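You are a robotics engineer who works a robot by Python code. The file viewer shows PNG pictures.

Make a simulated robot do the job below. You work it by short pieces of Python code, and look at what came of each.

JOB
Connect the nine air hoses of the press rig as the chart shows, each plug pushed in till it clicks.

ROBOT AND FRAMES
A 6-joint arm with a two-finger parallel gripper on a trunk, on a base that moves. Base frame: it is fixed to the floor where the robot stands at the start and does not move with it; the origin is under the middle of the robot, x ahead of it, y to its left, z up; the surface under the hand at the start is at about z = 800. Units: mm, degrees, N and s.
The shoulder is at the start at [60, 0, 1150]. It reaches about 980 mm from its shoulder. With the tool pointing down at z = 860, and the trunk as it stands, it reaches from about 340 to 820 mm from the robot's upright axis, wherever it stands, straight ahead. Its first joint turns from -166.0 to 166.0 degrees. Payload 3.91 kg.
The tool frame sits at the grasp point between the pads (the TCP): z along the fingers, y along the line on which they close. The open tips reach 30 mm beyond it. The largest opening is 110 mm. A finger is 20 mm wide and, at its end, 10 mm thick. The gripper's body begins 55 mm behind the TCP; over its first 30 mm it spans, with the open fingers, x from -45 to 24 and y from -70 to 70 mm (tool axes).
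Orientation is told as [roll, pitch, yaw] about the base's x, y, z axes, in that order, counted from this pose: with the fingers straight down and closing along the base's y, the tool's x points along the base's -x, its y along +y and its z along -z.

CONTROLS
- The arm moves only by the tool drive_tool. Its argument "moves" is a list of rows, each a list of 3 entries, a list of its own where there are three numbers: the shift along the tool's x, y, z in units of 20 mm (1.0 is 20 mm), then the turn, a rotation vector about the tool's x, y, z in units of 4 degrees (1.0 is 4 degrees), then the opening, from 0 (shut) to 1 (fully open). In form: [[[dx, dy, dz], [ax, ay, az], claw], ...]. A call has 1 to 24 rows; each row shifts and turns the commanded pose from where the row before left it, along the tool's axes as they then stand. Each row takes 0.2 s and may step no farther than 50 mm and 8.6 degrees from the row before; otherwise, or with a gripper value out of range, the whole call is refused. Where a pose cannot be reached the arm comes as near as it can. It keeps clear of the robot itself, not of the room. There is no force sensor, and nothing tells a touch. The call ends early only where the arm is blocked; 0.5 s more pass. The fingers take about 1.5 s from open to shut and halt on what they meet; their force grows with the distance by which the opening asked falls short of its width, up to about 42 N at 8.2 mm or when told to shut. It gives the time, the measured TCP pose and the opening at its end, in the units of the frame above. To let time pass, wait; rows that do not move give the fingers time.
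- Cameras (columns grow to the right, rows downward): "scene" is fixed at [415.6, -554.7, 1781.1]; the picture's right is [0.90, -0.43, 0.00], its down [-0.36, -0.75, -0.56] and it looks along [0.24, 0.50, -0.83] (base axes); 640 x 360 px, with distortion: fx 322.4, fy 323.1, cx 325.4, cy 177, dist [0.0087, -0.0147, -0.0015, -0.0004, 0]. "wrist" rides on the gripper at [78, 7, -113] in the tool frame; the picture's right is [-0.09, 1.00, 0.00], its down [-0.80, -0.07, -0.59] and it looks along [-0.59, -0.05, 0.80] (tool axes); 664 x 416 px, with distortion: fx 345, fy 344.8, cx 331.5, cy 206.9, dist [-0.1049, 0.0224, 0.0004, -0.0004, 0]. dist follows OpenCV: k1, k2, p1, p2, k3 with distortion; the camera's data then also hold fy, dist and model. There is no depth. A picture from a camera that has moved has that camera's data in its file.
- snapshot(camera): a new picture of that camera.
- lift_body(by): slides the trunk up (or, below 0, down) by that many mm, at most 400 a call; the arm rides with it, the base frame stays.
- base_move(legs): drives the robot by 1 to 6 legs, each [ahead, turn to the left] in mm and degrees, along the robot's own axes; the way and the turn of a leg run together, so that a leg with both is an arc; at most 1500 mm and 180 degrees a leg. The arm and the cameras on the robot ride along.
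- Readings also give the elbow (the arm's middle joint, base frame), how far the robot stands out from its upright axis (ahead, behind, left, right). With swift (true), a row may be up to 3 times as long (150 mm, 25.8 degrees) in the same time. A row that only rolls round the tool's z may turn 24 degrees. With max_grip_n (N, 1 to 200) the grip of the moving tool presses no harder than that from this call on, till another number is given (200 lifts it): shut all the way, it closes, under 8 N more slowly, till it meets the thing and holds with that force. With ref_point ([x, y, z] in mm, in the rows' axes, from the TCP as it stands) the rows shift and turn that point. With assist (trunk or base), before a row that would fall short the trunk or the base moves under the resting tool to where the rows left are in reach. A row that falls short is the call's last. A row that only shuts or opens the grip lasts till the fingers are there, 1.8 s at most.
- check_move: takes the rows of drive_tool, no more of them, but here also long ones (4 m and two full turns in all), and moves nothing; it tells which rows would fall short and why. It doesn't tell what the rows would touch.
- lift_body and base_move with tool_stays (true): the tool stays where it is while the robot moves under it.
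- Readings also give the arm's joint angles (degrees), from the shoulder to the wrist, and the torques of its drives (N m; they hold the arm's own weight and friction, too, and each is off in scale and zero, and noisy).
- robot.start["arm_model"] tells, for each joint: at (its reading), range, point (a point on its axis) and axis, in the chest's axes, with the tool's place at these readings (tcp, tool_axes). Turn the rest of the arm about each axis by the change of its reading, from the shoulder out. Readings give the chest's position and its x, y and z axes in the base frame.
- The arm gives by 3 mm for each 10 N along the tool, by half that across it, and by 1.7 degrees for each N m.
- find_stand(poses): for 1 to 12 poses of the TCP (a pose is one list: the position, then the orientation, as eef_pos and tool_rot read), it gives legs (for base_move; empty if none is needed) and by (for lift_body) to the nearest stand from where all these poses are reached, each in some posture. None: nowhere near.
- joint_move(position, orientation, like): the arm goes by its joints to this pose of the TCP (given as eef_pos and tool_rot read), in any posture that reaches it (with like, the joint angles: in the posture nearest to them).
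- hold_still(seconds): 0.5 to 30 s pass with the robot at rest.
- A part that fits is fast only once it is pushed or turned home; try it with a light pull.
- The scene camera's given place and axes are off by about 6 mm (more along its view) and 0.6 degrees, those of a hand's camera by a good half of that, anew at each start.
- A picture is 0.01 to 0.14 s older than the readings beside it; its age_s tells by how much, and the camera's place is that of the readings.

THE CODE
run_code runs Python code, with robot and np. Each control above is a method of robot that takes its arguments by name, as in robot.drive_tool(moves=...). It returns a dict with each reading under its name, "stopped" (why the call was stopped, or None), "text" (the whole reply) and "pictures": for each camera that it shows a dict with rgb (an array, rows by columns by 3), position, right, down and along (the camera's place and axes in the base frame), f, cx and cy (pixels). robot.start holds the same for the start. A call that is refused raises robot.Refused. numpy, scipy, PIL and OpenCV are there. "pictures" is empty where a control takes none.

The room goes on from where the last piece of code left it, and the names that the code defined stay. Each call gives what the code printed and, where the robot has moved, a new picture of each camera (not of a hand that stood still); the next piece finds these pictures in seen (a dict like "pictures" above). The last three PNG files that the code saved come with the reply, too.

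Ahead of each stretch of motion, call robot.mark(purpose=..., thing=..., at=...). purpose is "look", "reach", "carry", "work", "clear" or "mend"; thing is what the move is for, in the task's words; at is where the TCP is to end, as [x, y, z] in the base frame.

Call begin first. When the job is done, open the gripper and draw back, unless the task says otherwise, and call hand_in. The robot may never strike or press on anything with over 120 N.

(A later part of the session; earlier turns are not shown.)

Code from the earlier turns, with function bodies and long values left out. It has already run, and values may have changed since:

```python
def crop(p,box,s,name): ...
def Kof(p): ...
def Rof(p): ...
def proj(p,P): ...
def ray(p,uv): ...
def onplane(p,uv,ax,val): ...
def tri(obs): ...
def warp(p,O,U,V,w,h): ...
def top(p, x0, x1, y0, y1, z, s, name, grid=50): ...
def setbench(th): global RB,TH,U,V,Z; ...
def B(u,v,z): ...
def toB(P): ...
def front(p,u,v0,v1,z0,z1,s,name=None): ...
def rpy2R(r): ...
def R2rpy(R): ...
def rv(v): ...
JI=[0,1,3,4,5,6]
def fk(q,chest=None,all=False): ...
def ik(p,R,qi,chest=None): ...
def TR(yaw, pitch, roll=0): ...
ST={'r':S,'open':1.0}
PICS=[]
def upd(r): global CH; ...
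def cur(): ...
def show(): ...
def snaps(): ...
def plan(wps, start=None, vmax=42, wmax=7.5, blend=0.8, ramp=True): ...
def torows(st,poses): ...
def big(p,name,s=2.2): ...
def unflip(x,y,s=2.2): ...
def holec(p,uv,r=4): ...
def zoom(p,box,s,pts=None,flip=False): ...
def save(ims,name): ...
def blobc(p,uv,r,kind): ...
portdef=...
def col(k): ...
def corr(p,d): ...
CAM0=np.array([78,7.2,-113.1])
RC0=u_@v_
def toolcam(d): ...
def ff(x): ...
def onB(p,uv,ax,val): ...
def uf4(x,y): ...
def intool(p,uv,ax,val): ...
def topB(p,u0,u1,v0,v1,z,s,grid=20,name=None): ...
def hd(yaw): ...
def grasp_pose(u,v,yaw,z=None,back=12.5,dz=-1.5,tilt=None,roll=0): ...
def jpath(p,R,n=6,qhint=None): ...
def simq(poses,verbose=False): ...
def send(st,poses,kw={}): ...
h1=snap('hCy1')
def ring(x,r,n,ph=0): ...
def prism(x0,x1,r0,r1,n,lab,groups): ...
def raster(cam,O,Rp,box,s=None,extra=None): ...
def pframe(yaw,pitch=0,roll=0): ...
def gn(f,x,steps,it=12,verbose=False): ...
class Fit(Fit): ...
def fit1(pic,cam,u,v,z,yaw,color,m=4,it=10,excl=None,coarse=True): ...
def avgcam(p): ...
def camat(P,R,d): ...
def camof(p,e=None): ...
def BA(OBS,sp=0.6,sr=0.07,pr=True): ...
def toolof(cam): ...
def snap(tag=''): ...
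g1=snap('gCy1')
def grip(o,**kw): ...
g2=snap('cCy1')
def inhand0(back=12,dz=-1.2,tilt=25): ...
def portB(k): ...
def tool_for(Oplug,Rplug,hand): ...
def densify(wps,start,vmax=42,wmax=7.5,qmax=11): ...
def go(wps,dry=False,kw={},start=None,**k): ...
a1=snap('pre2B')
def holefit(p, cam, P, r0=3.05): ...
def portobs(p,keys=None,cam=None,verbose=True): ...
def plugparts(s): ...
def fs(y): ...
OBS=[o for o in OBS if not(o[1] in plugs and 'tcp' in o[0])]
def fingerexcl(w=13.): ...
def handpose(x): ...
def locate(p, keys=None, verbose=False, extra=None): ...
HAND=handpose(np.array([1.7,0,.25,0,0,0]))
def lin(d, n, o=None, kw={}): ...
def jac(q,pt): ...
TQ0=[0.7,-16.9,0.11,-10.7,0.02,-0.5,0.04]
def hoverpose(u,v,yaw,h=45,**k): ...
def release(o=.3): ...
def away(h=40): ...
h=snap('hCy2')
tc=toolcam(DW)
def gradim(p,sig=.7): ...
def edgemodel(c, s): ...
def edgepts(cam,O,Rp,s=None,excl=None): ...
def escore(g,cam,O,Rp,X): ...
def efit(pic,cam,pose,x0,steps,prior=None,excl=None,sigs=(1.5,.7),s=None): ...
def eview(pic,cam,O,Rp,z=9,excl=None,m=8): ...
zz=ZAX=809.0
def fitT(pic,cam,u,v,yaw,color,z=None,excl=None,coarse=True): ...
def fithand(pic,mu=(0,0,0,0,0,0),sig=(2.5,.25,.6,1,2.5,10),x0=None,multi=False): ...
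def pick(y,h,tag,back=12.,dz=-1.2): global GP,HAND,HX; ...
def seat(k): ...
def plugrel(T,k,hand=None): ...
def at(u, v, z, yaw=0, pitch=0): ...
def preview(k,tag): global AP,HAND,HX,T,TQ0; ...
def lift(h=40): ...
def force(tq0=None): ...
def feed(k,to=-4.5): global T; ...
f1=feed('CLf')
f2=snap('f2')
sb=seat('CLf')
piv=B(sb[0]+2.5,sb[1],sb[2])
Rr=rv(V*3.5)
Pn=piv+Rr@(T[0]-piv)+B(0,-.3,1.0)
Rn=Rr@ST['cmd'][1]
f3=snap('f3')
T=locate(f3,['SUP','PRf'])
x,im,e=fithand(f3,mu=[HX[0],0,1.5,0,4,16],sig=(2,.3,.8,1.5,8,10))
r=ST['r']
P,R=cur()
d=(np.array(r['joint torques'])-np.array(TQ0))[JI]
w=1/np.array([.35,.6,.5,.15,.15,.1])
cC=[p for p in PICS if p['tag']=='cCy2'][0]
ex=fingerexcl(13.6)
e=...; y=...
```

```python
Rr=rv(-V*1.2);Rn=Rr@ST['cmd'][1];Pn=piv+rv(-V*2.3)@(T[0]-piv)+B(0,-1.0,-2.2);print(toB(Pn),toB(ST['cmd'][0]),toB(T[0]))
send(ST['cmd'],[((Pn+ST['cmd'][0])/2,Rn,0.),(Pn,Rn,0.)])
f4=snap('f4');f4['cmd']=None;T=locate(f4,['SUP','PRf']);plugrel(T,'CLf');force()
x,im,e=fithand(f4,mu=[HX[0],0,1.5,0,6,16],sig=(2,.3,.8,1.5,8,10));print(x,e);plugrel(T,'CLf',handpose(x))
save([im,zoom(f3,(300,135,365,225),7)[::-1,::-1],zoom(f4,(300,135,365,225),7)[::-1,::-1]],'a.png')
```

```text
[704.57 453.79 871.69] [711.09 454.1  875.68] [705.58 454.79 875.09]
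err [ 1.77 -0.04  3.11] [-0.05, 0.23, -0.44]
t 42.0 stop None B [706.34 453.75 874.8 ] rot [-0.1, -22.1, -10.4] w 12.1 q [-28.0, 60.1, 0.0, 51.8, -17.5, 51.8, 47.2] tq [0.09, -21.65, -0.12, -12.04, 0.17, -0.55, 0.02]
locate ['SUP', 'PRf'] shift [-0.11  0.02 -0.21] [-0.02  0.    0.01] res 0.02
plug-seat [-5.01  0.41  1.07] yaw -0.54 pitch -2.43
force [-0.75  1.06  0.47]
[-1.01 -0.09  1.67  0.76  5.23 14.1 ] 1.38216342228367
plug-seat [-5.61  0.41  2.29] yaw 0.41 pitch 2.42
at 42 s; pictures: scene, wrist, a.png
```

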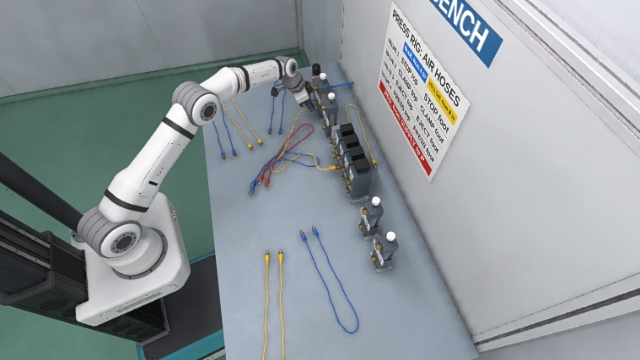

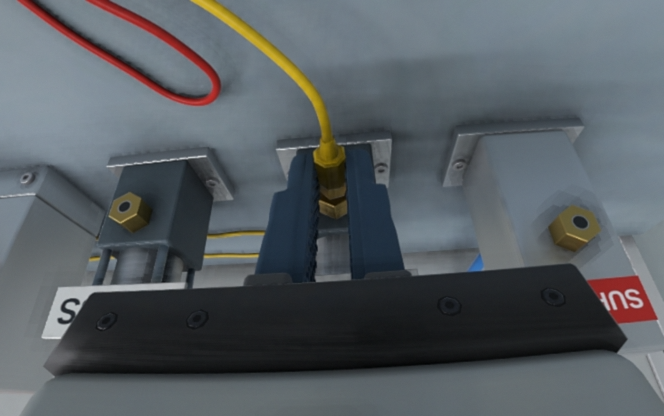

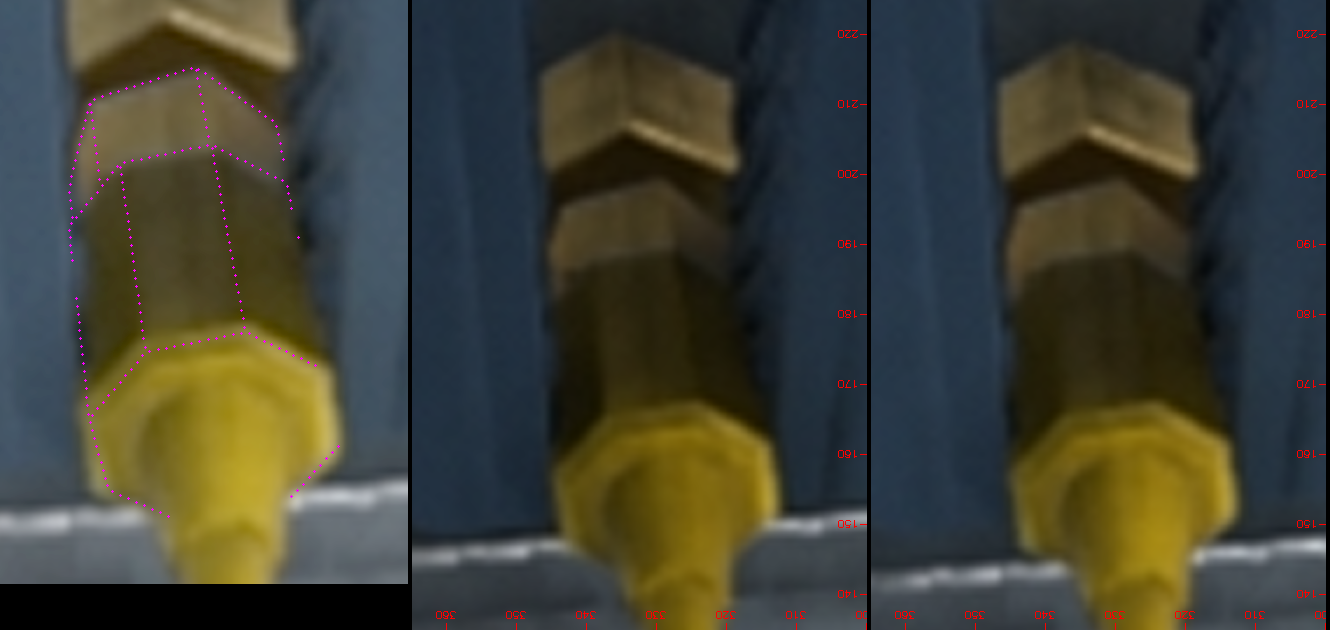

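```python
upd(robot.hold_still(seconds=.5));show()
f5=snap('f5');f5['cmd']=None;T=locate(f5,['SUP','PRf']);plugrel(T,'CLf');force();print(toB(T[0]),toB(ST['cmd'][0]))
x,im,e=fithand(f5,mu=[HX[0],0,1.5,0,6,16],sig=(2,.3,.8,1.5,8,10));print(x,e);plugrel(T,'CLf',handpose(x))
save([im,zoom(f4,(300,135,365,225),7)[::-1,::-1],zoom(f5,(300,135,365,225),7)[::-1,::-1]],'a.png')
```

```text
t 42.8 stop None B [706.24 453.73 874.7 ] rot [-0.1, -22.4, -10.3] w 12.1 q [-28.0, 60.0, 0.0, 52.0, -17.8, 51.6, 47.4] tq [-0.53, -20.47, -0.11, -10.87, 0.51, -0.2, 0.06]
locate ['SUP', 'PRf'] shift [-0.13 -0.11 -0.22] [-0.01  0.    0.  ] res 0.01
plug-seat [-5.01  0.32  1.05] yaw -0.49 pitch -2.24
force [-2.53  0.91 -0.89]
[705.72 454.51 873.77] [704.57 453.79 871.69]
[-1.37 -0.12  1.74 -0.19  3.68 14.15] 1.3728100458788373
plug-seat [-5.97  0.29  2.36] yaw -0.50 pitch 1.06
at 43 s; pictures: scene, wrist, a.png
```

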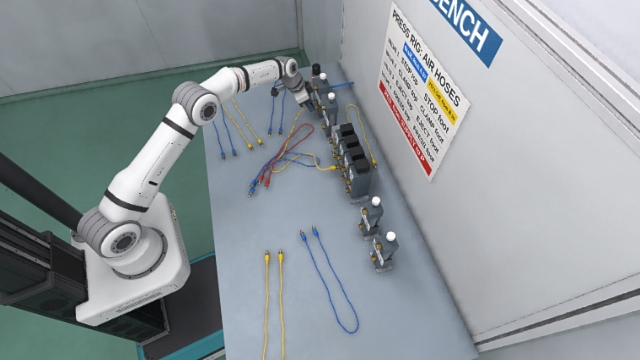

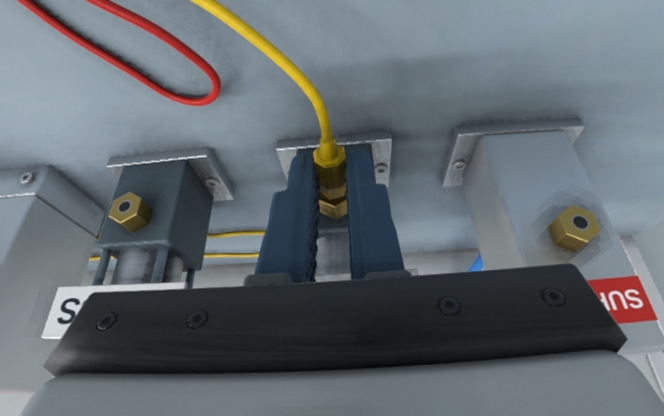

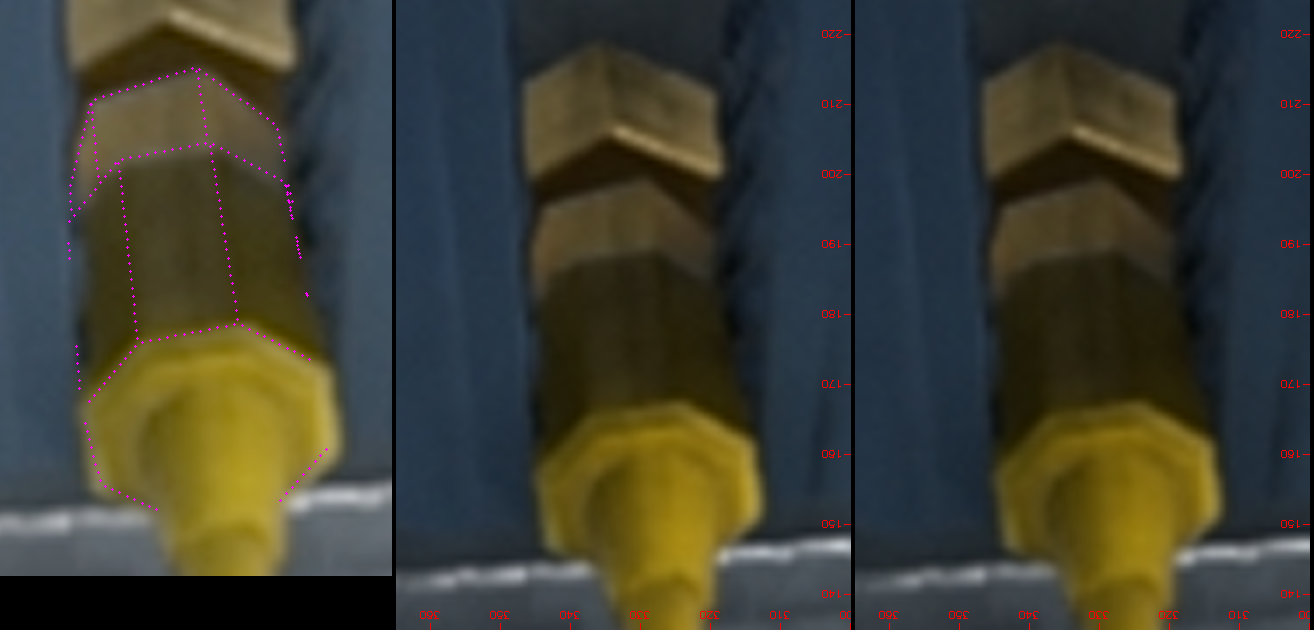

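```python
Rr=rv(-V*1.5);Rn=Rr@ST['cmd'][1];Pn=piv+Rr@(T[0]-piv)+B(0,-.5,-1.6);print(toB(Pn),R2rpy(Rn))
robot.mark(purpose='work',thing='press the yellow plug home in CLAMP foot',at=(Pn+3*U).tolist())
send(ST['cmd'],[(Pn,Rn,0.),(Pn+3*U,Rn,0.),(Pn+6*U,Rn,0.),(Pn+8*U,Rn,0.),(Pn+8*U,Rn,0.),(Pn+8*U,Rn,0.)])
f6=snap('f6');f6['cmd']=None;T=locate(f6,['SUP','PRf']);plugrel(T,'CLf');force();print(toB(T[0]),toB(ST['cmd'][0]),'motor corner',toB(T[0]+T[1]@np.array([-45,0,-58.])))
x,im,e=fithand(f6,mu=[HX[0],0,1.5,0,4,16],sig=(2,.3,.8,1.5,8,10));print(x,e);plugrel(T,'CLf',handpose(x))
save([im,zoom(f5,(300,135,365,225),7)[::-1,::-1],zoom(f6,(300,135,365,225),7)[::-1,::-1]],'a.png')
```

```text
[705.09 454.01 871.39] [ -0.   -23.82 -10.  ]
err [-3.78  1.28  1.91] [-0.2, 0.46, -0.02]
t 44.0 stop None B [709.32 455.29 873.3 ] rot [-0.3, -23.4, -9.9] w 12.1 q [-28.1, 60.2, 0.0, 52.0, -18.8, 50.7, 47.9] tq [3.01, -21.78, -0.09, -14.73, -0.97, -2.75, 0.05]
locate ['SUP', 'PRf'] shift [-0.71 -0.77  0.3 ] [ 0.02 -0.   -0.03] res 0.02
plug-seat [-2.25  0.24  0.85] yaw -0.27 pitch -1.24
force [11.42  4.46 -1.45]
[708.08 454.39 873.18] [713.09 454.01 871.39] motor corner [726.36 454.73 944.28]
[-1.34 -0.1   1.75  0.98  4.91 13.36] 1.3689106757450473
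plug-seat [-3.2   0.23  2.15] yaw 0.90 pitch 3.29
at 44 s; pictures: scene, wrist, a.png
```

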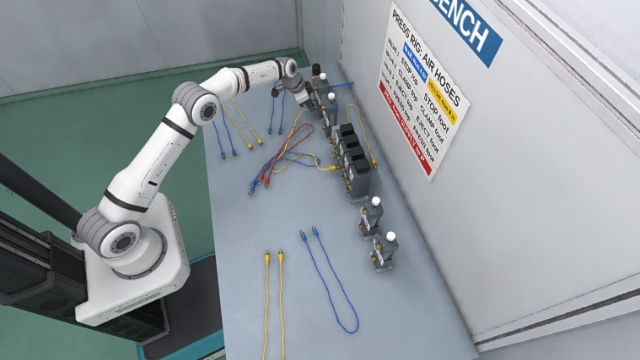

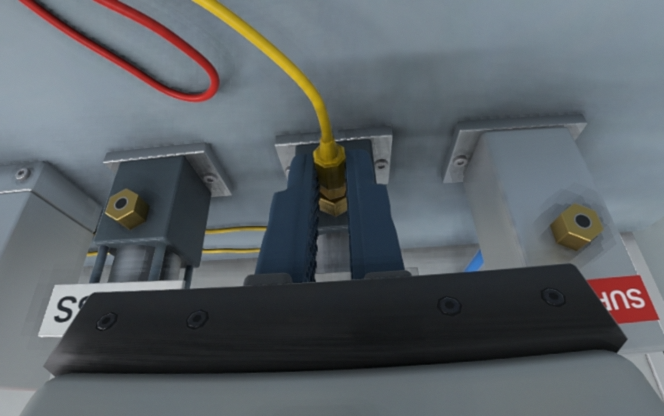

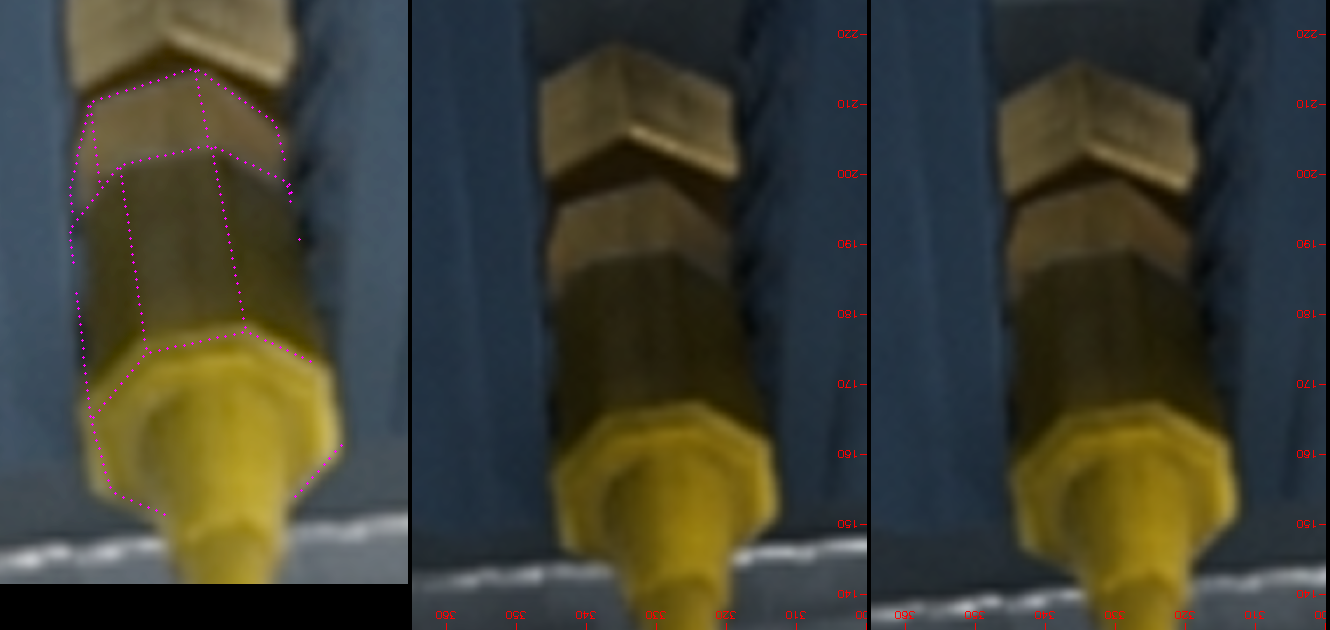

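```python
p,R=ST['cmd']
send(ST['cmd'],[(p+2.5*U,R,0.)]*3);force()
f7=snap('f7');f7['cmd']=None;T=locate(f7,['SUP','PRf']);plugrel(T,'CLf')
q=T[0]+B(-2.6,-.3,-1.2)
robot.mark(purpose='work',thing='light pull on the yellow plug in CLAMP foot',at=q.tolist())
send(ST['cmd'],[((p+q)/2,R,0.),(q,R,0.),(q,R,0.),(q,R,0.)]);force()
f8=snap('f8');f8['cmd']=None;T=locate(f8,['SUP','PRf']);plugrel(T,'CLf')
save([zoom(f,(300,135,365,225),7)[::-1,::-1] for f in(f6,f7,f8)],'a.png')
```

```text
err [-6.08  1.31  2.11] [-0.22, 0.87, -0.16]
t 44.8 stop None B [709.51 455.32 873.5 ] rot [-0.4, -23.0, -10.0] w 12.1 q [-28.0, 60.6, 0.0, 51.3, -18.4, 51.3, 47.5] tq [5.35, -21.89, 0.05, -16.89, -1.74, -3.96, 0.03]
force [19.    5.87 -2.18]
locate ['SUP', 'PRf'] shift [-0.95 -0.66 -0.34] [ 0.01  0.   -0.02] res 0.02
plug-seat [-2.2   0.33  0.89] yaw -0.30 pitch -1.58
err [3.37 0.91 0.84] [-0.14, -0.26, 0.06]
t 45.7 stop None B [709.04 455.14 873.  ] rot [-0.1, -24.1, -9.9] w 12.1 q [-28.2, 59.5, 0.0, 53.5, -19.6, 49.4, 48.7] tq [-0.24, -20.49, 0.1, -11.05, 0.37, -0.11, 0.08]
force [-2.57  0.34 -0.57]
locate ['SUP', 'PRf'] shift [-0.93 -0.91 -0.3 ] [ 0.06 -0.   -0.05] res 0.05
plug-seat [-2.24  0.22  0.8 ] yaw -0.20 pitch -0.58
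at 46 s; pictures: scene, wrist, a.png
```

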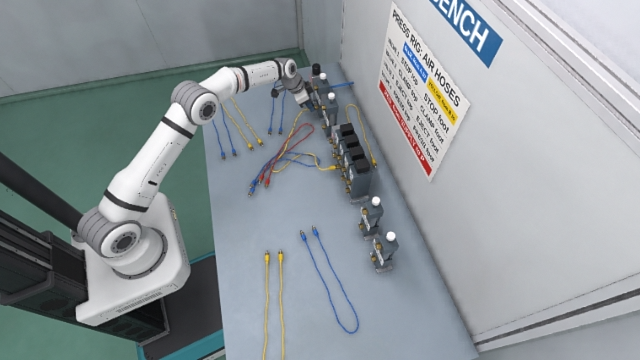

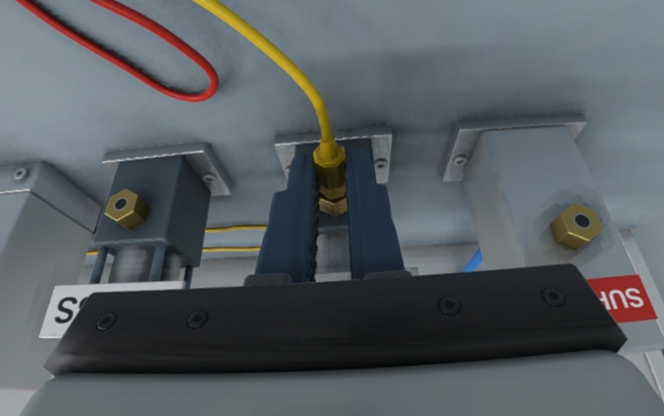

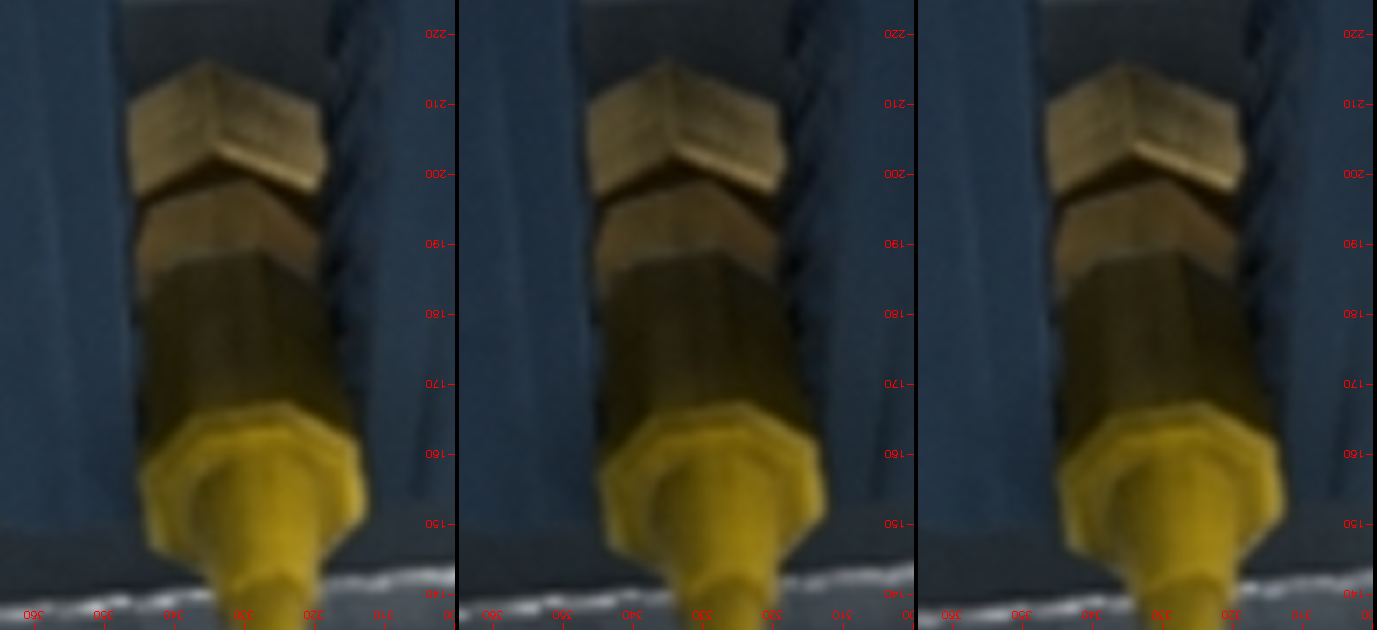

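```python
p,R=ST['cmd'];send(ST['cmd'],[(p-2.3*U,R,0.)]*3);force()
f9=snap('f9');f9['cmd']=None;T=locate(f9,['SUP','PRf']);plugrel(T,'CLf')
save([zoom(f,(300,135,365,225),7)[::-1,::-1] for f in(f7,f9)],'a.png')
```

```text
err [5.5  0.77 0.74] [-0.1, -0.57, -0.1]
t 46.4 stop None B [708.86 455.   872.9 ] rot [0.0, -24.4, -10.1] w 12.1 q [-28.2, 59.2, 0.0, 54.3, -19.9, 48.7, 49.1] tq [-1.36, -20.42, 0.01, -9.42, 0.88, 0.96, 0.06]
force [-8.42 -1.69  0.23]
locate ['SUP', 'PRf'] shift [-0.1  -0.09  0.01] [-0.02  0.    0.01] res 0.01
plug-seat [-2.28  0.3   0.77] yaw -0.24 pitch -0.24
at 46 s; pictures: scene, wrist, a.png
```

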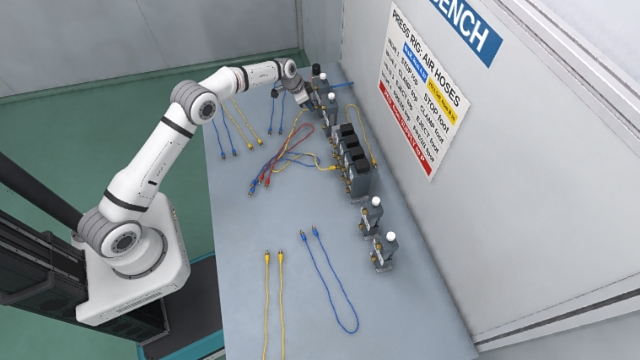

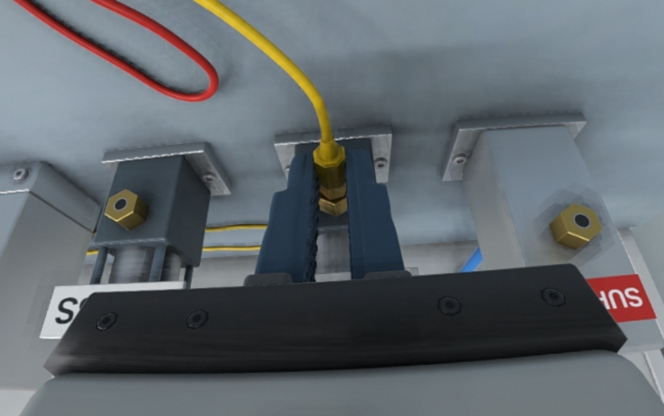

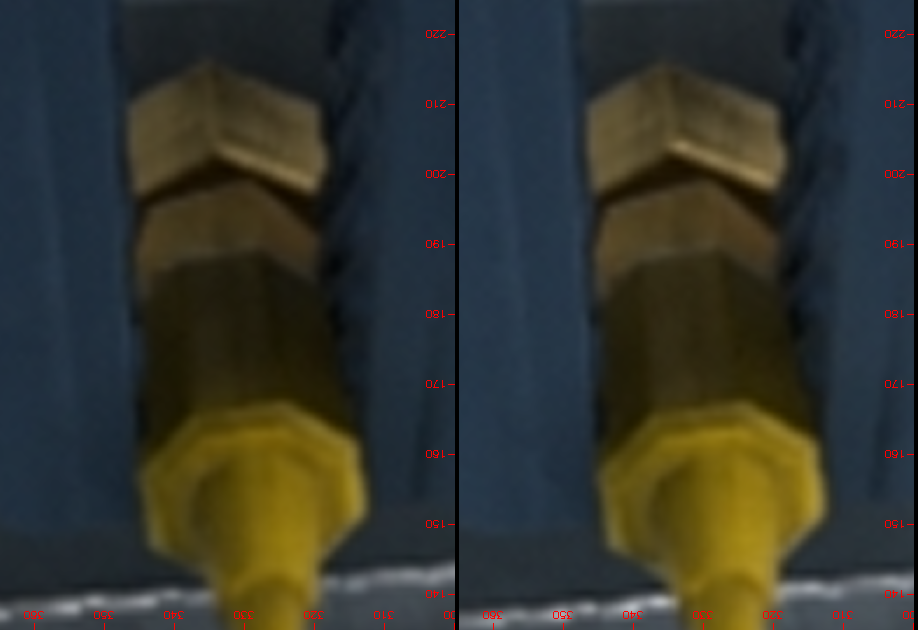

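```python
for p in(AP,f5,f9):
    for k,uv in p['ob'].items():OBS.append((p,k,uv,.15))
D,PP,DW,DS,EE,FG=BA(OBS,sp=.7);tc=toolcam(DW)
zz=ZAX=808.4
s=corr(snaps(),DS);im=topB(s,380,600,80,320,zz,4,20,'a.png')
x,F,e=fit1(dict(s),s,472,147,zz,-103,'red',2);print(x,e)
```

```text
th -10.01(0.1) u0 731.18(0.6) zP 876.45(0.9) zt 950.33(0.9) zf 849.44(0.9) zA 901.37(0.9) zB 849.48(0.9) zpl 810.03(0.9) v1 199.39(1.0) v2 147.51(1.0) v3 95.57(1.0) v4 43.64(1.1) vCL 454.06(1.1) vEJ -205.00(1.4) vP 245.35(1.0) vPR 344.32(1.0) vST -95.21(1.2) vSUP 563.90(1.4)
dw [ 0.2  -4.13  5.05 -0.1  -0.26  0.08] [0.22 0.6  0.75 0.07 0.06 0.04] ds [-2.75  4.86 -7.15 -0.31  0.49 -0.02] cost 33.47100968837995 411 fing [ 9.54 26.24] [0.13 1.  ] cam [  78.29    7.44 -106.58]
big [('sc', '1B~', array([-1.1, -0.7])), ('mid1', 'kST', array([1.3, 1.4]))]
[ 471.08  162.65 -115.38] 5.99298869274864
at 46 s; pictures: a.png
```

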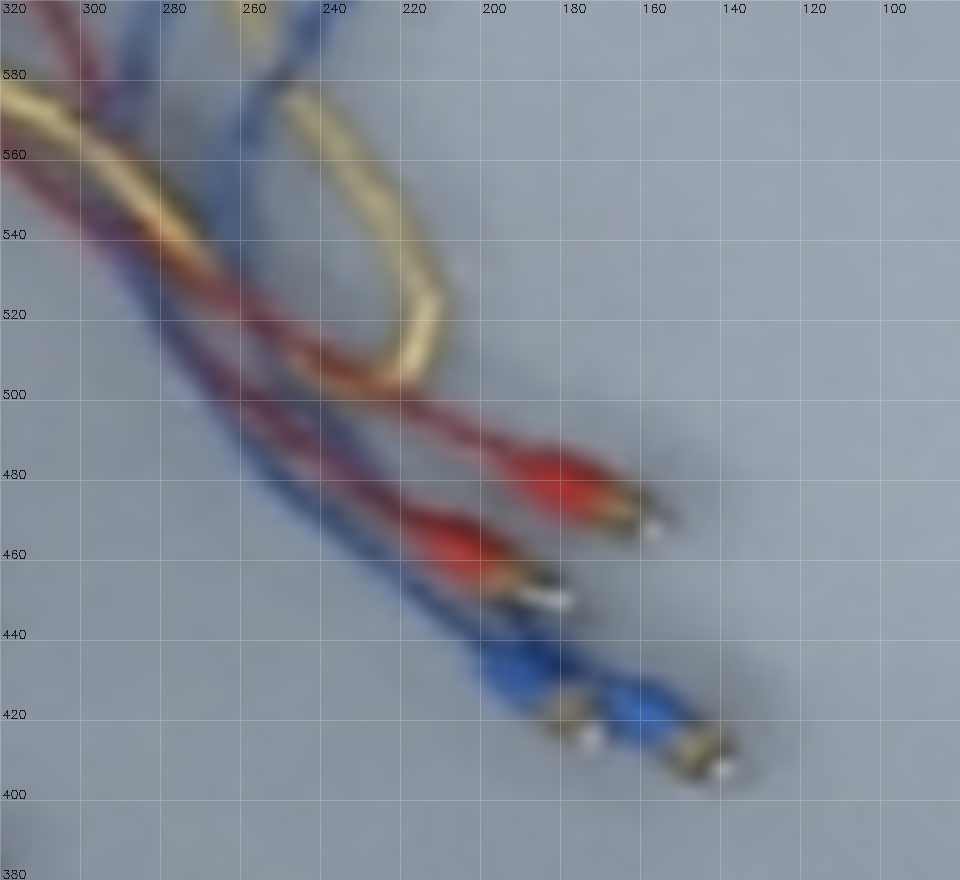

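```python
def release(o=.3):
    # ease the pull off and open
    p,R=ST['cmd'];q=T[0].copy()
    send(ST['cmd'],[(q,R,0.),(q,R,o)])
def hoverpose(u,v,yaw,h=45,**k):
    G,R=grasp_pose(u,v,yaw,back=12.5,dz=-2.,**k);return G-h*R[:,2],R
def look(u,v,yaw,color,tag,**k):
    global h,y
    h=snap('h'+tag);y,im,e=fitT(h,camof(h),u,v,yaw,color,**k);print('plug',y,round(e,2));big(h,'b.png');save([im],'a.png')
robot.mark(purpose='clear',thing='yellow plug in CLAMP foot',at=away()[0].tolist())
release(.27)
H,R=hoverpose(471,163,-115)
robot.mark(purpose='reach',thing='first plug of the red hose',at=H.tolist())
go([away(),(B(590,330,940),TR(-45,22),None),(H-20*R[:,2]+[0,0,12],TR(-105,25),None),(H,R,None)])
look(471,163,-115,'red','r2')
```

```text
err [1.94 1.11 0.28] [0.06, -0.19, -0.16]
t 47.3 stop None B [709.59 455.44 873.  ] rot [0.1, -24.0, -10.2] w 30.0 q [-28.1, 59.6, 0.0, 53.2, -19.1, 49.5, 48.4] tq [1.32, -21.44, -0.08, -12.11, -0.01, -0.43, 0.02]
n 20 maxerr 0.0 min [-29.35  32.83  53.2  -26.31  49.5   48.4 ] max [-20.1   59.6  102.23 -15.58  65.61 154.6 ] step 8.2
err [0.9  0.33 3.4 ] [-0.05, -0.07, -0.36]
t 51.8 stop None B [489.96 202.05 874.6 ] rot [0.1, -25.0, -125.4] w 30.0 q [-20.1, 35.1, 0.0, 102.0, -15.5, 64.7, 154.8] tq [1.17, -15.22, -0.11, -9.19, -0.05, 0.54, -0.01]
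plug [ 470.4   160.82 -116.16   -7.44] 1.76
at 52 s; pictures: scene, wrist, b.png, a.png
```

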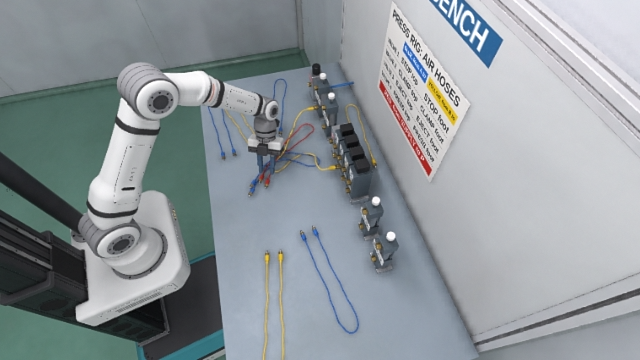

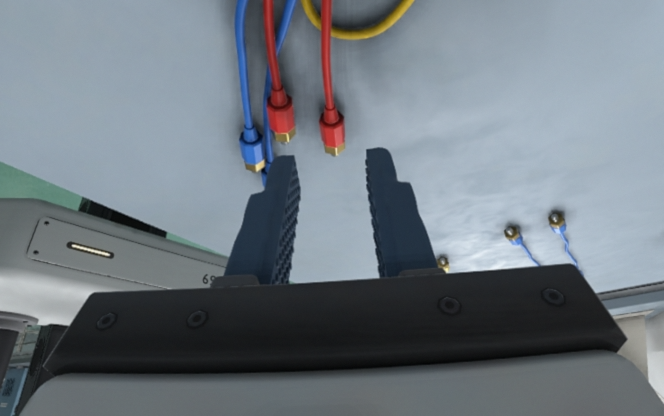

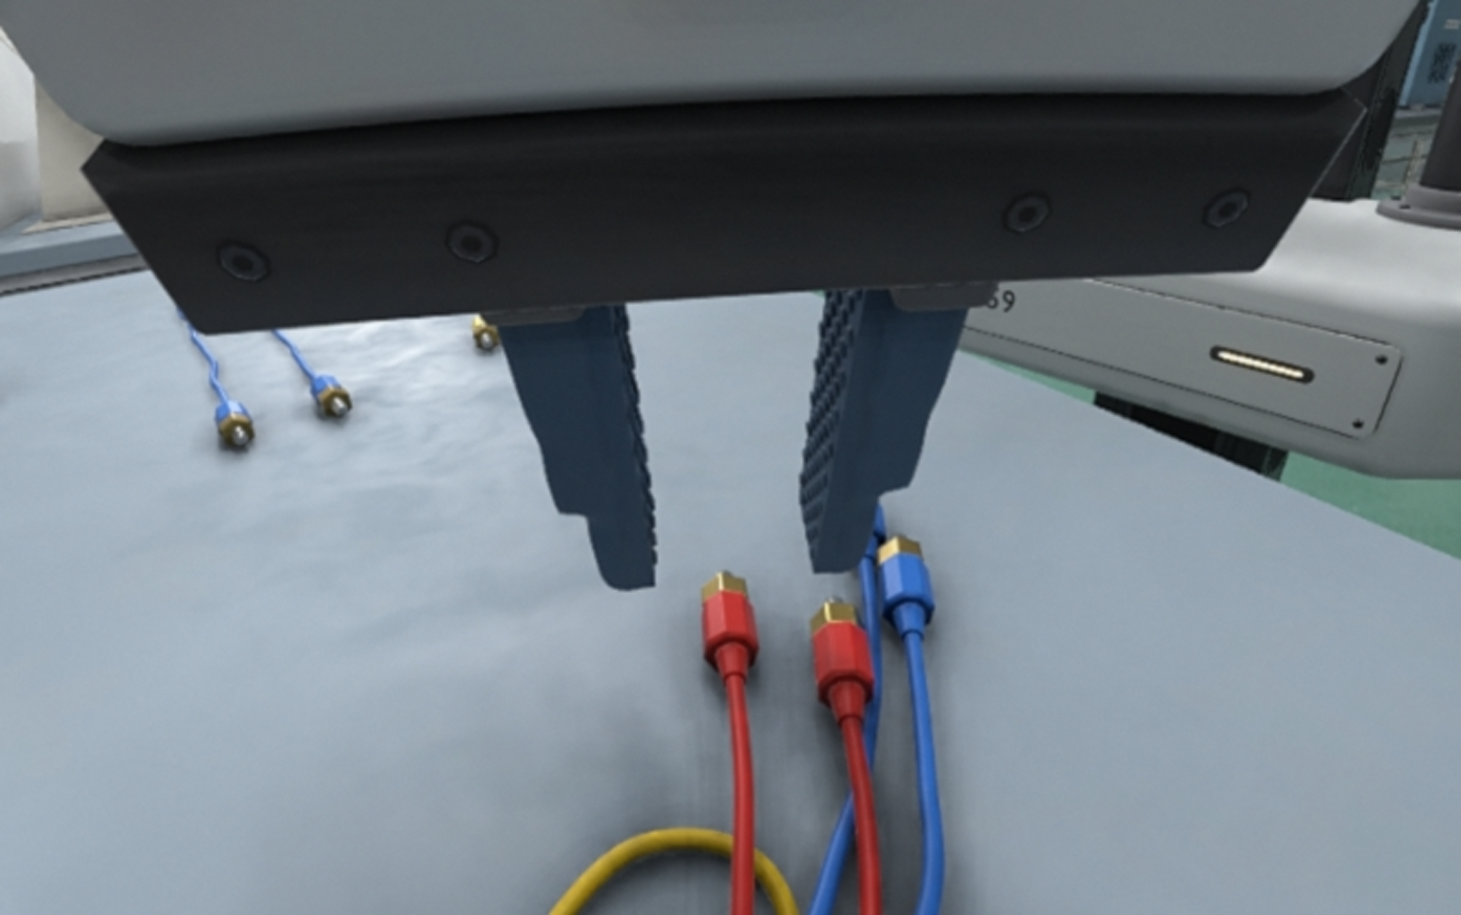

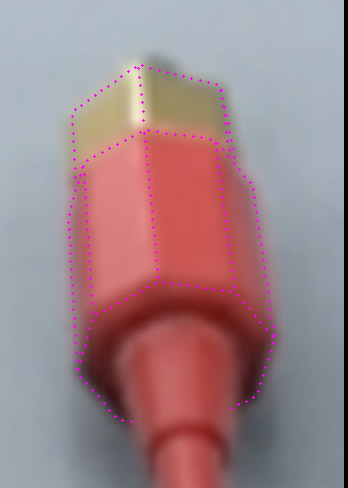

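```python
def readings(p):
    Rt1=Rof(p).T@RC0;print('cam',toB(p['position']-Rt1@CAM0),'eef',toB(p['tcp']),'cmd',None if p['cmd'] is None else toB(p['cmd'][0]),'fk',toB(fk(ST['r']['joint angles'])[0]))
readings(h)
c=camof(h);print('r1',onB(c,unflip(835,620),2,zz+5))
DZC=-2.3  # tips on the bench
def pick(y,h,tag,back=12.5,dz=-3.6,o=None,tilt=None,roll=0):
    global HAND,HX,GP,CP
    tq=ST['r']['joint torques']
    st=avgcam(h);G,R=grasp_pose(y[0],y[1],y[2],back=back,dz=dz,tilt=tilt,roll=roll);GP=(G,R)
    st,poses=plan([(G-16*R[:,2],R,o,20),(G,R,None,8)],start=st,blend=.5)
    if o is not None: poses=[(p,R_,o) for p,R_,_ in poses]
    e,ms=simq(poses);assert e<1
    send(st,poses+[poses[-1],(G,R,0.)])
    CP=snap('c'+tag);readings(CP);print('dtq',np.array(ST['r']['joint torques'])-tq)
    HX,im,e=fithand(CP,mu=[back-12,0,-1.2-DZC,0,0,y[3]],sig=(2.5,.25,.3,1,2.5,10));HAND=handpose(HX);print('hand',HX,e);return im
robot.mark(purpose='reach',thing='first plug of the red hose',at=grasp_pose(*y[:3])[0].tolist())
save([pick(y,h,'r2',o=.2)],'a.png')
```

```text
cam [490.94 203.48 874.11] eef [489.96 202.05 874.6 ] cmd [489.05 201.71 871.2 ] fk [489.62 202.07 874.17]
r1 [456.24 190.84 813.4 ]
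n 6 maxerr 0.0 min [-20.1   35.1  102.   -16.76  57.92 154.8 ] max [-18.54  37.96 106.05 -15.5   64.7  156.39] step 2.0
err [-1.77  0.47  2.68] [-0.0, 0.0, 0.16]
t 53.6 stop None B [479.08 182.56 831.5 ] rot [0.0, -25.0, -126.0] w 12.6 q [-18.6, 37.6, 0.0, 106.4, -16.8, 58.0, 156.3] tq [1.52, -13.33, -0.08, -6.36, -0.19, -0.01, 0.08]
cam [479.72 182.36 831.36] eef [479.08 182.56 831.5 ] cmd [480.85 182.09 828.82] fk [479.3  181.61 830.85]
dtq [ 0.35  1.89  0.03  2.83 -0.14 -0.55  0.09]
hand [-1.82  0.07  1.05  0.05 -2.48 -7.49] 1.5926603988973913
at 54 s; pictures: scene, wrist, a.png
```

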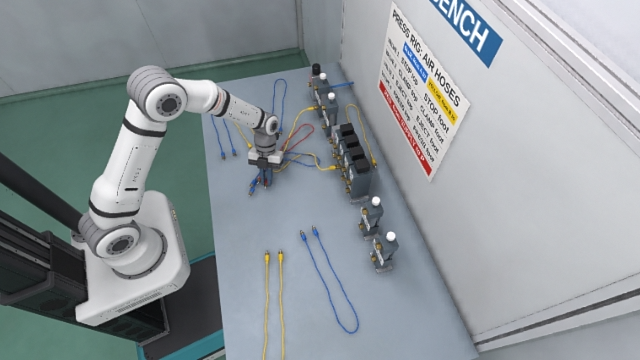

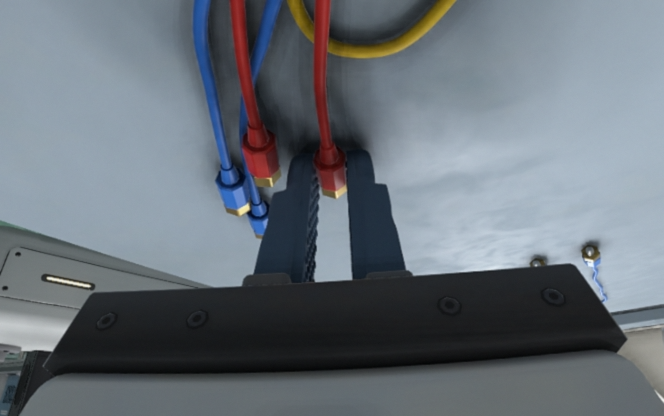

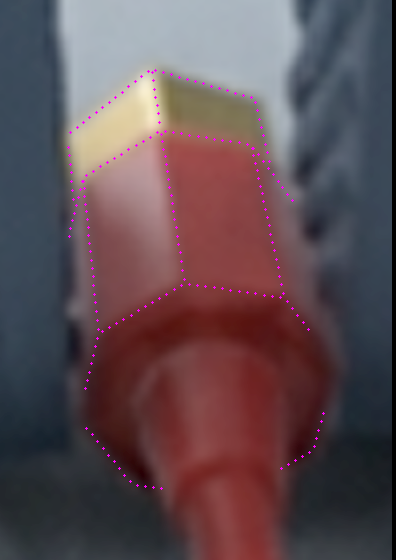

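```python
DZC=-1.05
HX,im,e=fithand(CP,mu=[0.5,0,-.15,0,0,-7.5],sig=(2.5,.25,.3,1,1.5,10));HAND=handpose(HX);print(HX)
def preview(k,tag):
    global T,HX,HAND,AP,TQ0
    AP=snap(tag);T=locate(AP,verbose=True);TQ0=ST['r']['joint torques'];readings(AP)
    x,im,e=fithand(AP,mu=HX,sig=(1,.2,.3,1,1.5,8));print('hand now',x,'was',HX,round(e,2));plugrel(T,k)
    save([im,zoom(CP,(300,135,365,225),7)[::-1,::-1],zoom(AP,(300,135,365,225),7,proj(camat(*T,DW),PP[k]))[::-1,::-1]],'a.png')
    s=corr(snaps(),DS);topB(s,250,940,-500,750,806,1.15,50,'c.png');return x
def carry(k,via,what,d=20.):
    sb=seat(k);pre=at(sb[0]-d,sb[1],sb[2])
    robot.mark(purpose='carry',thing=what,at=pre[0].tolist())
    go([lift()]+[(*at(*v),None) for v in via]+[(*at(sb[0]-50,sb[1],sb[2]+1),None),(*pre,None,14)])
    return preview(k,'pre'+k)
x=carry('P',[(530,190,885,-70),(630,235,890,-12)],'red hose plug to port P')
```

```text
[ 0.19  0.02 -0.09  0.15 -1.69 -7.25]
n 23 maxerr 0.0 min [-23.78  29.35  91.29 -39.6   25.89  42.  ] max [-13.63  38.48 106.4  -16.45  62.11 156.3 ] step 10.5
err [-1.05  1.41  0.04] [0.26, -0.06, -0.07]
t 58.6 stop None B [687.73 246.57 898.7 ] rot [0.3, -26.7, -10.2] w 12.6 q [-13.7, 38.4, 0.0, 91.6, -23.1, 27.1, 42.3] tq [1.16, -17.27, 0.16, -10.92, -0.07, -0.66, 0.06]
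P [333.15 207.05] [-1.64  1.81] [  3.     1.09 124.  ] True
PRf [506.51 150.83] [-1.43  1.63] [  2.96   1.03 192.  ] True
1A [244.49 258.32] [-1.75  2.19] [  2.98   0.36 175.5 ] True
2A [149.21 263.81] [-1.77  2.07] [  3.     0.73 191.  ] True
3A [ 64.17 268.25] [-1.63  1.97] [  2.97   0.91 197.  ] True
1B [250.87 171.08] [-1.58  1.68] [  2.94   0.67 191.  ] True
2B [173.35 175.7 ] [ 5.93 -1.56] [ 2.71 10.46 50.  ] False
3B [ 88.51 186.68] [-1.52  1.79] [  2.93   1.2  202.  ] True
4B [ 19.07 193.68] [-1.36  1.65] [  2.94   0.69 179.  ] True
locate ['P', 'PRf', '1A', '2A', '3A', '1B', '3B', '4B'] shift [-0.23  0.94 -0.92] [ 0.03  0.01 -0.01] res 0.14
cam [687.17 246.67 898.62] eef [687.73 246.57 898.7 ] cmd [688.78 245.16 898.66] fk [687.87 245.8  897.56]
hand now [-0.25 -0.03 -0.06 -0.13 -2.35 -9.55] was [ 0.19  0.02 -0.09  0.15 -1.69 -7.25] 1.38
plug-seat [-21.13   1.95  -0.94] yaw 0.10 pitch -0.05
at 59 s; pictures: scene, wrist, a.png, c.png
```

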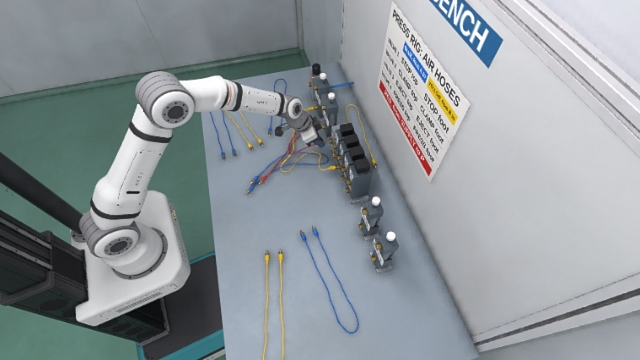

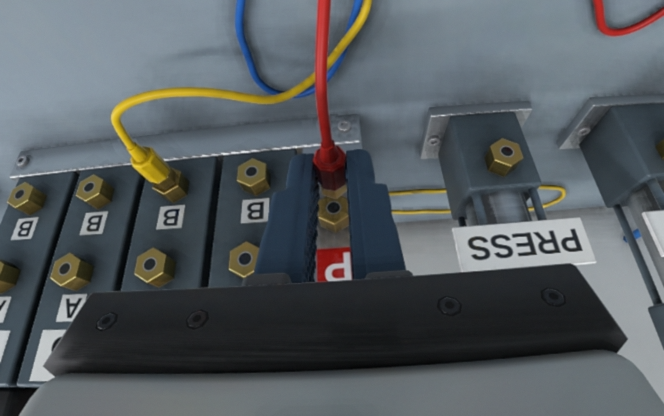

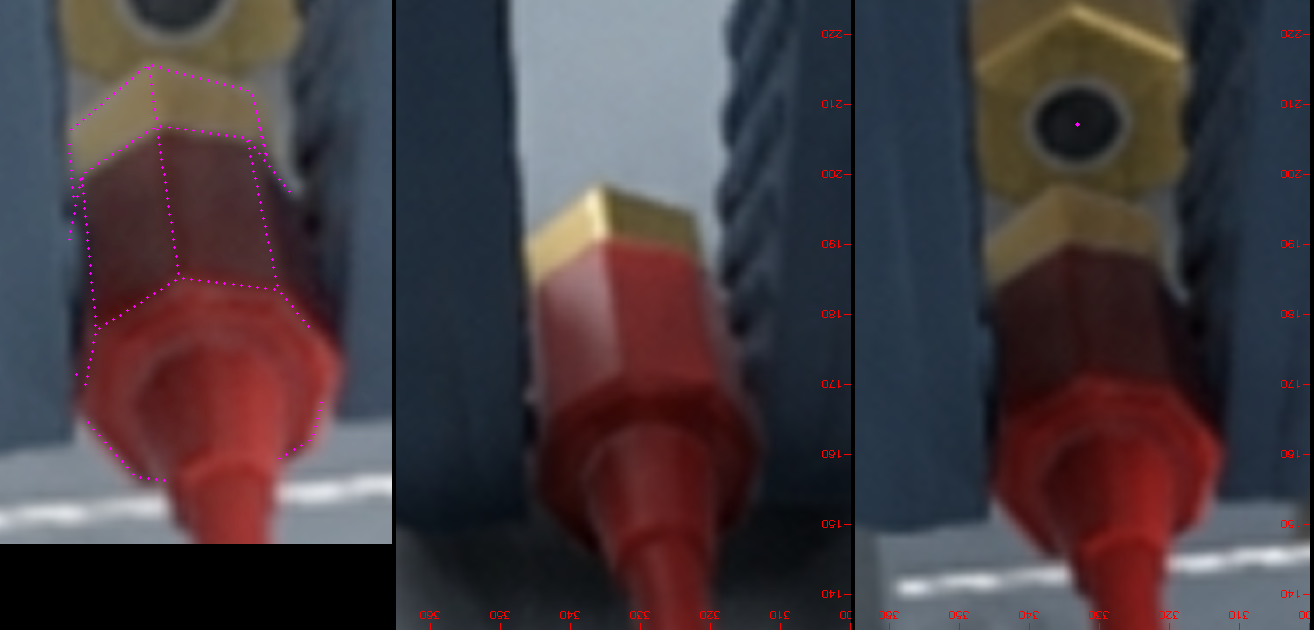

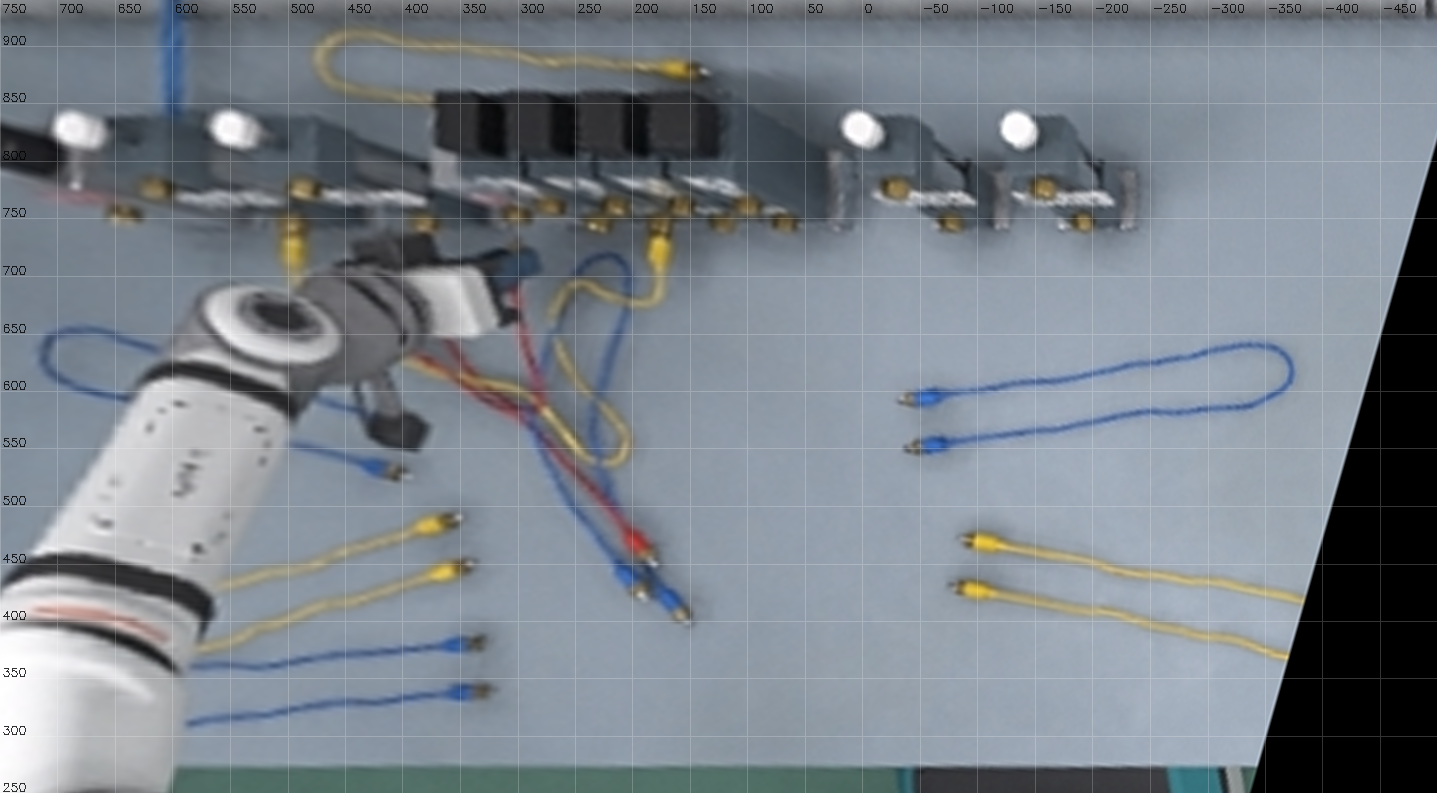

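```python
USED={'2B','CLf'}
def free(k=None): return [q for q in portdef if q not in USED and q!=k]
def mouth(k,d=12.):
    global T,MP,TQ0
    sb=seat(k);robot.mark(purpose='work',thing='push the plug into port '+k,at=at(*sb)[0].tolist())
    d0=sb[0]-toB(T[0]+T[1]@HAND[0])[0]
    xs=(d0*.6+d*.4,d0*.25+d*.75,d) if d0-d>3 else (d,)
    send(T,[(*at(sb[0]-x,sb[1],sb[2]),0.) for x in xs])
    MP=snap('m'+k);T=locate(MP,free(k));TQ0=ST['r']['joint torques'];return plugrel(T,k)
def press(k,over=7.):
    global T,IP
    sb=seat(k);d0=sb[0]-toB(T[0]+T[1]@HAND[0])[0]
    xs=[-d0+1,-9,-6.5,-3.5,0,3.5,over,over,over]
    send(T,[(*at(sb[0]+x,sb[1],sb[2]),0.) for x in xs]);f=force()
    IP=snap('i'+k);IP['cmd']=None;T=locate(IP,free(k));d=plugrel(T,k);return d,f
def pull(k,by=4.6):
    global T,QP
    p,R=ST['cmd'];q=p+U*((T[0]-p)@U-by)
    robot.mark(purpose='work',thing='light pull on the plug in port '+k,at=q.tolist())
    send(ST['cmd'],[((p+q)/2,R,0.),(q,R,0.),(q,R,0.),(q,R,0.)]);f=force()
    QP=snap('q'+k);QP['cmd']=None;T=locate(QP,free(k));d=plugrel(T,k)
    save([zoom(f_,(300,135,365,225),6)[::-1,::-1] for f_ in(MP,IP,QP)],'a.png');return d,f
d=mouth('P')
save([zoom(MP,(300,135,365,225),7,proj(camat(*T,DW),PP['P']))[::-1,::-1]],'a.png')
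```

```text
err [-0.95 -1.32 -0.96] [-0.32, 0.24, -0.08]
t 59.6 stop None B [695.83 243.83 897.7 ] rot [-0.4, -26.5, -9.9] w 12.6 q [-13.3, 39.3, 0.0, 89.7, -22.5, 28.3, 41.0] tq [1.35, -17.63, -0.08, -11.13, 0.04, -0.49, 0.01]
locate ['PRf', '1A', '2A', '3A', '1B', '3B', '4B'] shift [-0.11 -0.69 -0.01] [-0.07  0.03 -0.01] res 0.13
plug-seat [-12.68  -1.23  -0.26] yaw 0.09 pitch -0.15
at 60 s; pictures: scene, wrist, a.png
```

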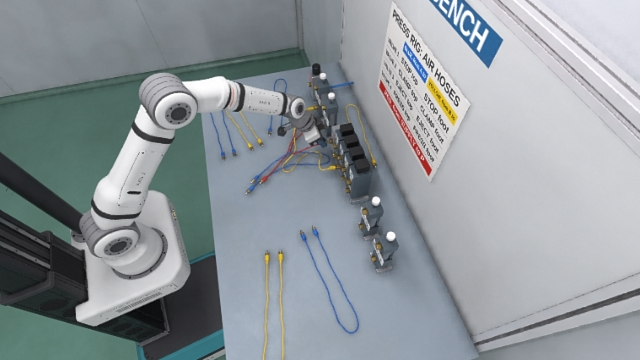

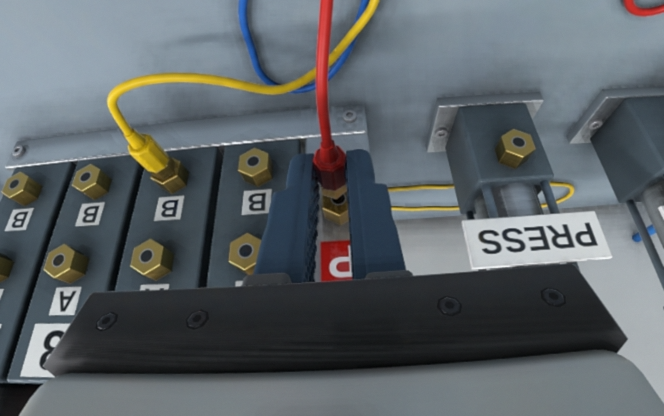

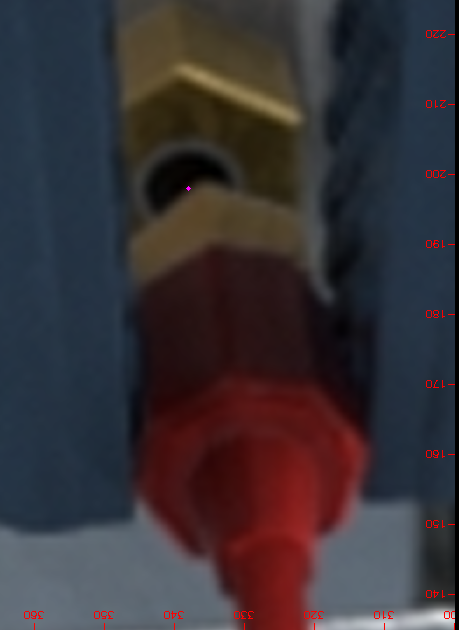

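```python
def press(k,over=7.,gain=.8):
    global T,IP
    sb=seat(k);e=toB(T[0]+T[1]@HAND[0])-sb;d0=-e[0];o=e*(1-gain)
    xs=[-d0+.7,-10,-8,-5.5,-2.5,1,4.5,over,over,over]
    send(T,[(*at(sb[0]+x,sb[1]+o[1],sb[2]+o[2]-(.5 if x>0 else 0)),0.) for x in xs]);f=force()
    IP=snap('i'+k);IP['cmd']=None;T=locate(IP,free(k));d=plugrel(T,k)
    save([zoom(f_,(300,135,365,225),6)[::-1,::-1] for f_ in(MP,IP)],'a.png');return d,f
d,f=press('P')
```

```text
err [-7.81 -0.26  2.19] [0.29, 1.15, 0.24]
t 61.8 stop None B [707.97 244.65 900.3 ] rot [0.1, -25.5, -9.8] w 12.5 q [-12.6, 41.1, 0.0, 85.9, -18.7, 30.6, 36.7] tq [4.99, -20.17, 0.05, -22.52, -1.57, -5.41, 0.03]
force [27.58  3.85 -0.29]
locate ['PRf', '1A', '2A', '3A', '1B', '3B'] shift [-0.21  0.1  -0.74] [-0.04  0.02  0.01] res 0.1
plug-seat [-1.6   0.15  0.58] yaw 0.33 pitch -1.21
at 62 s; pictures: scene, wrist, a.png
```

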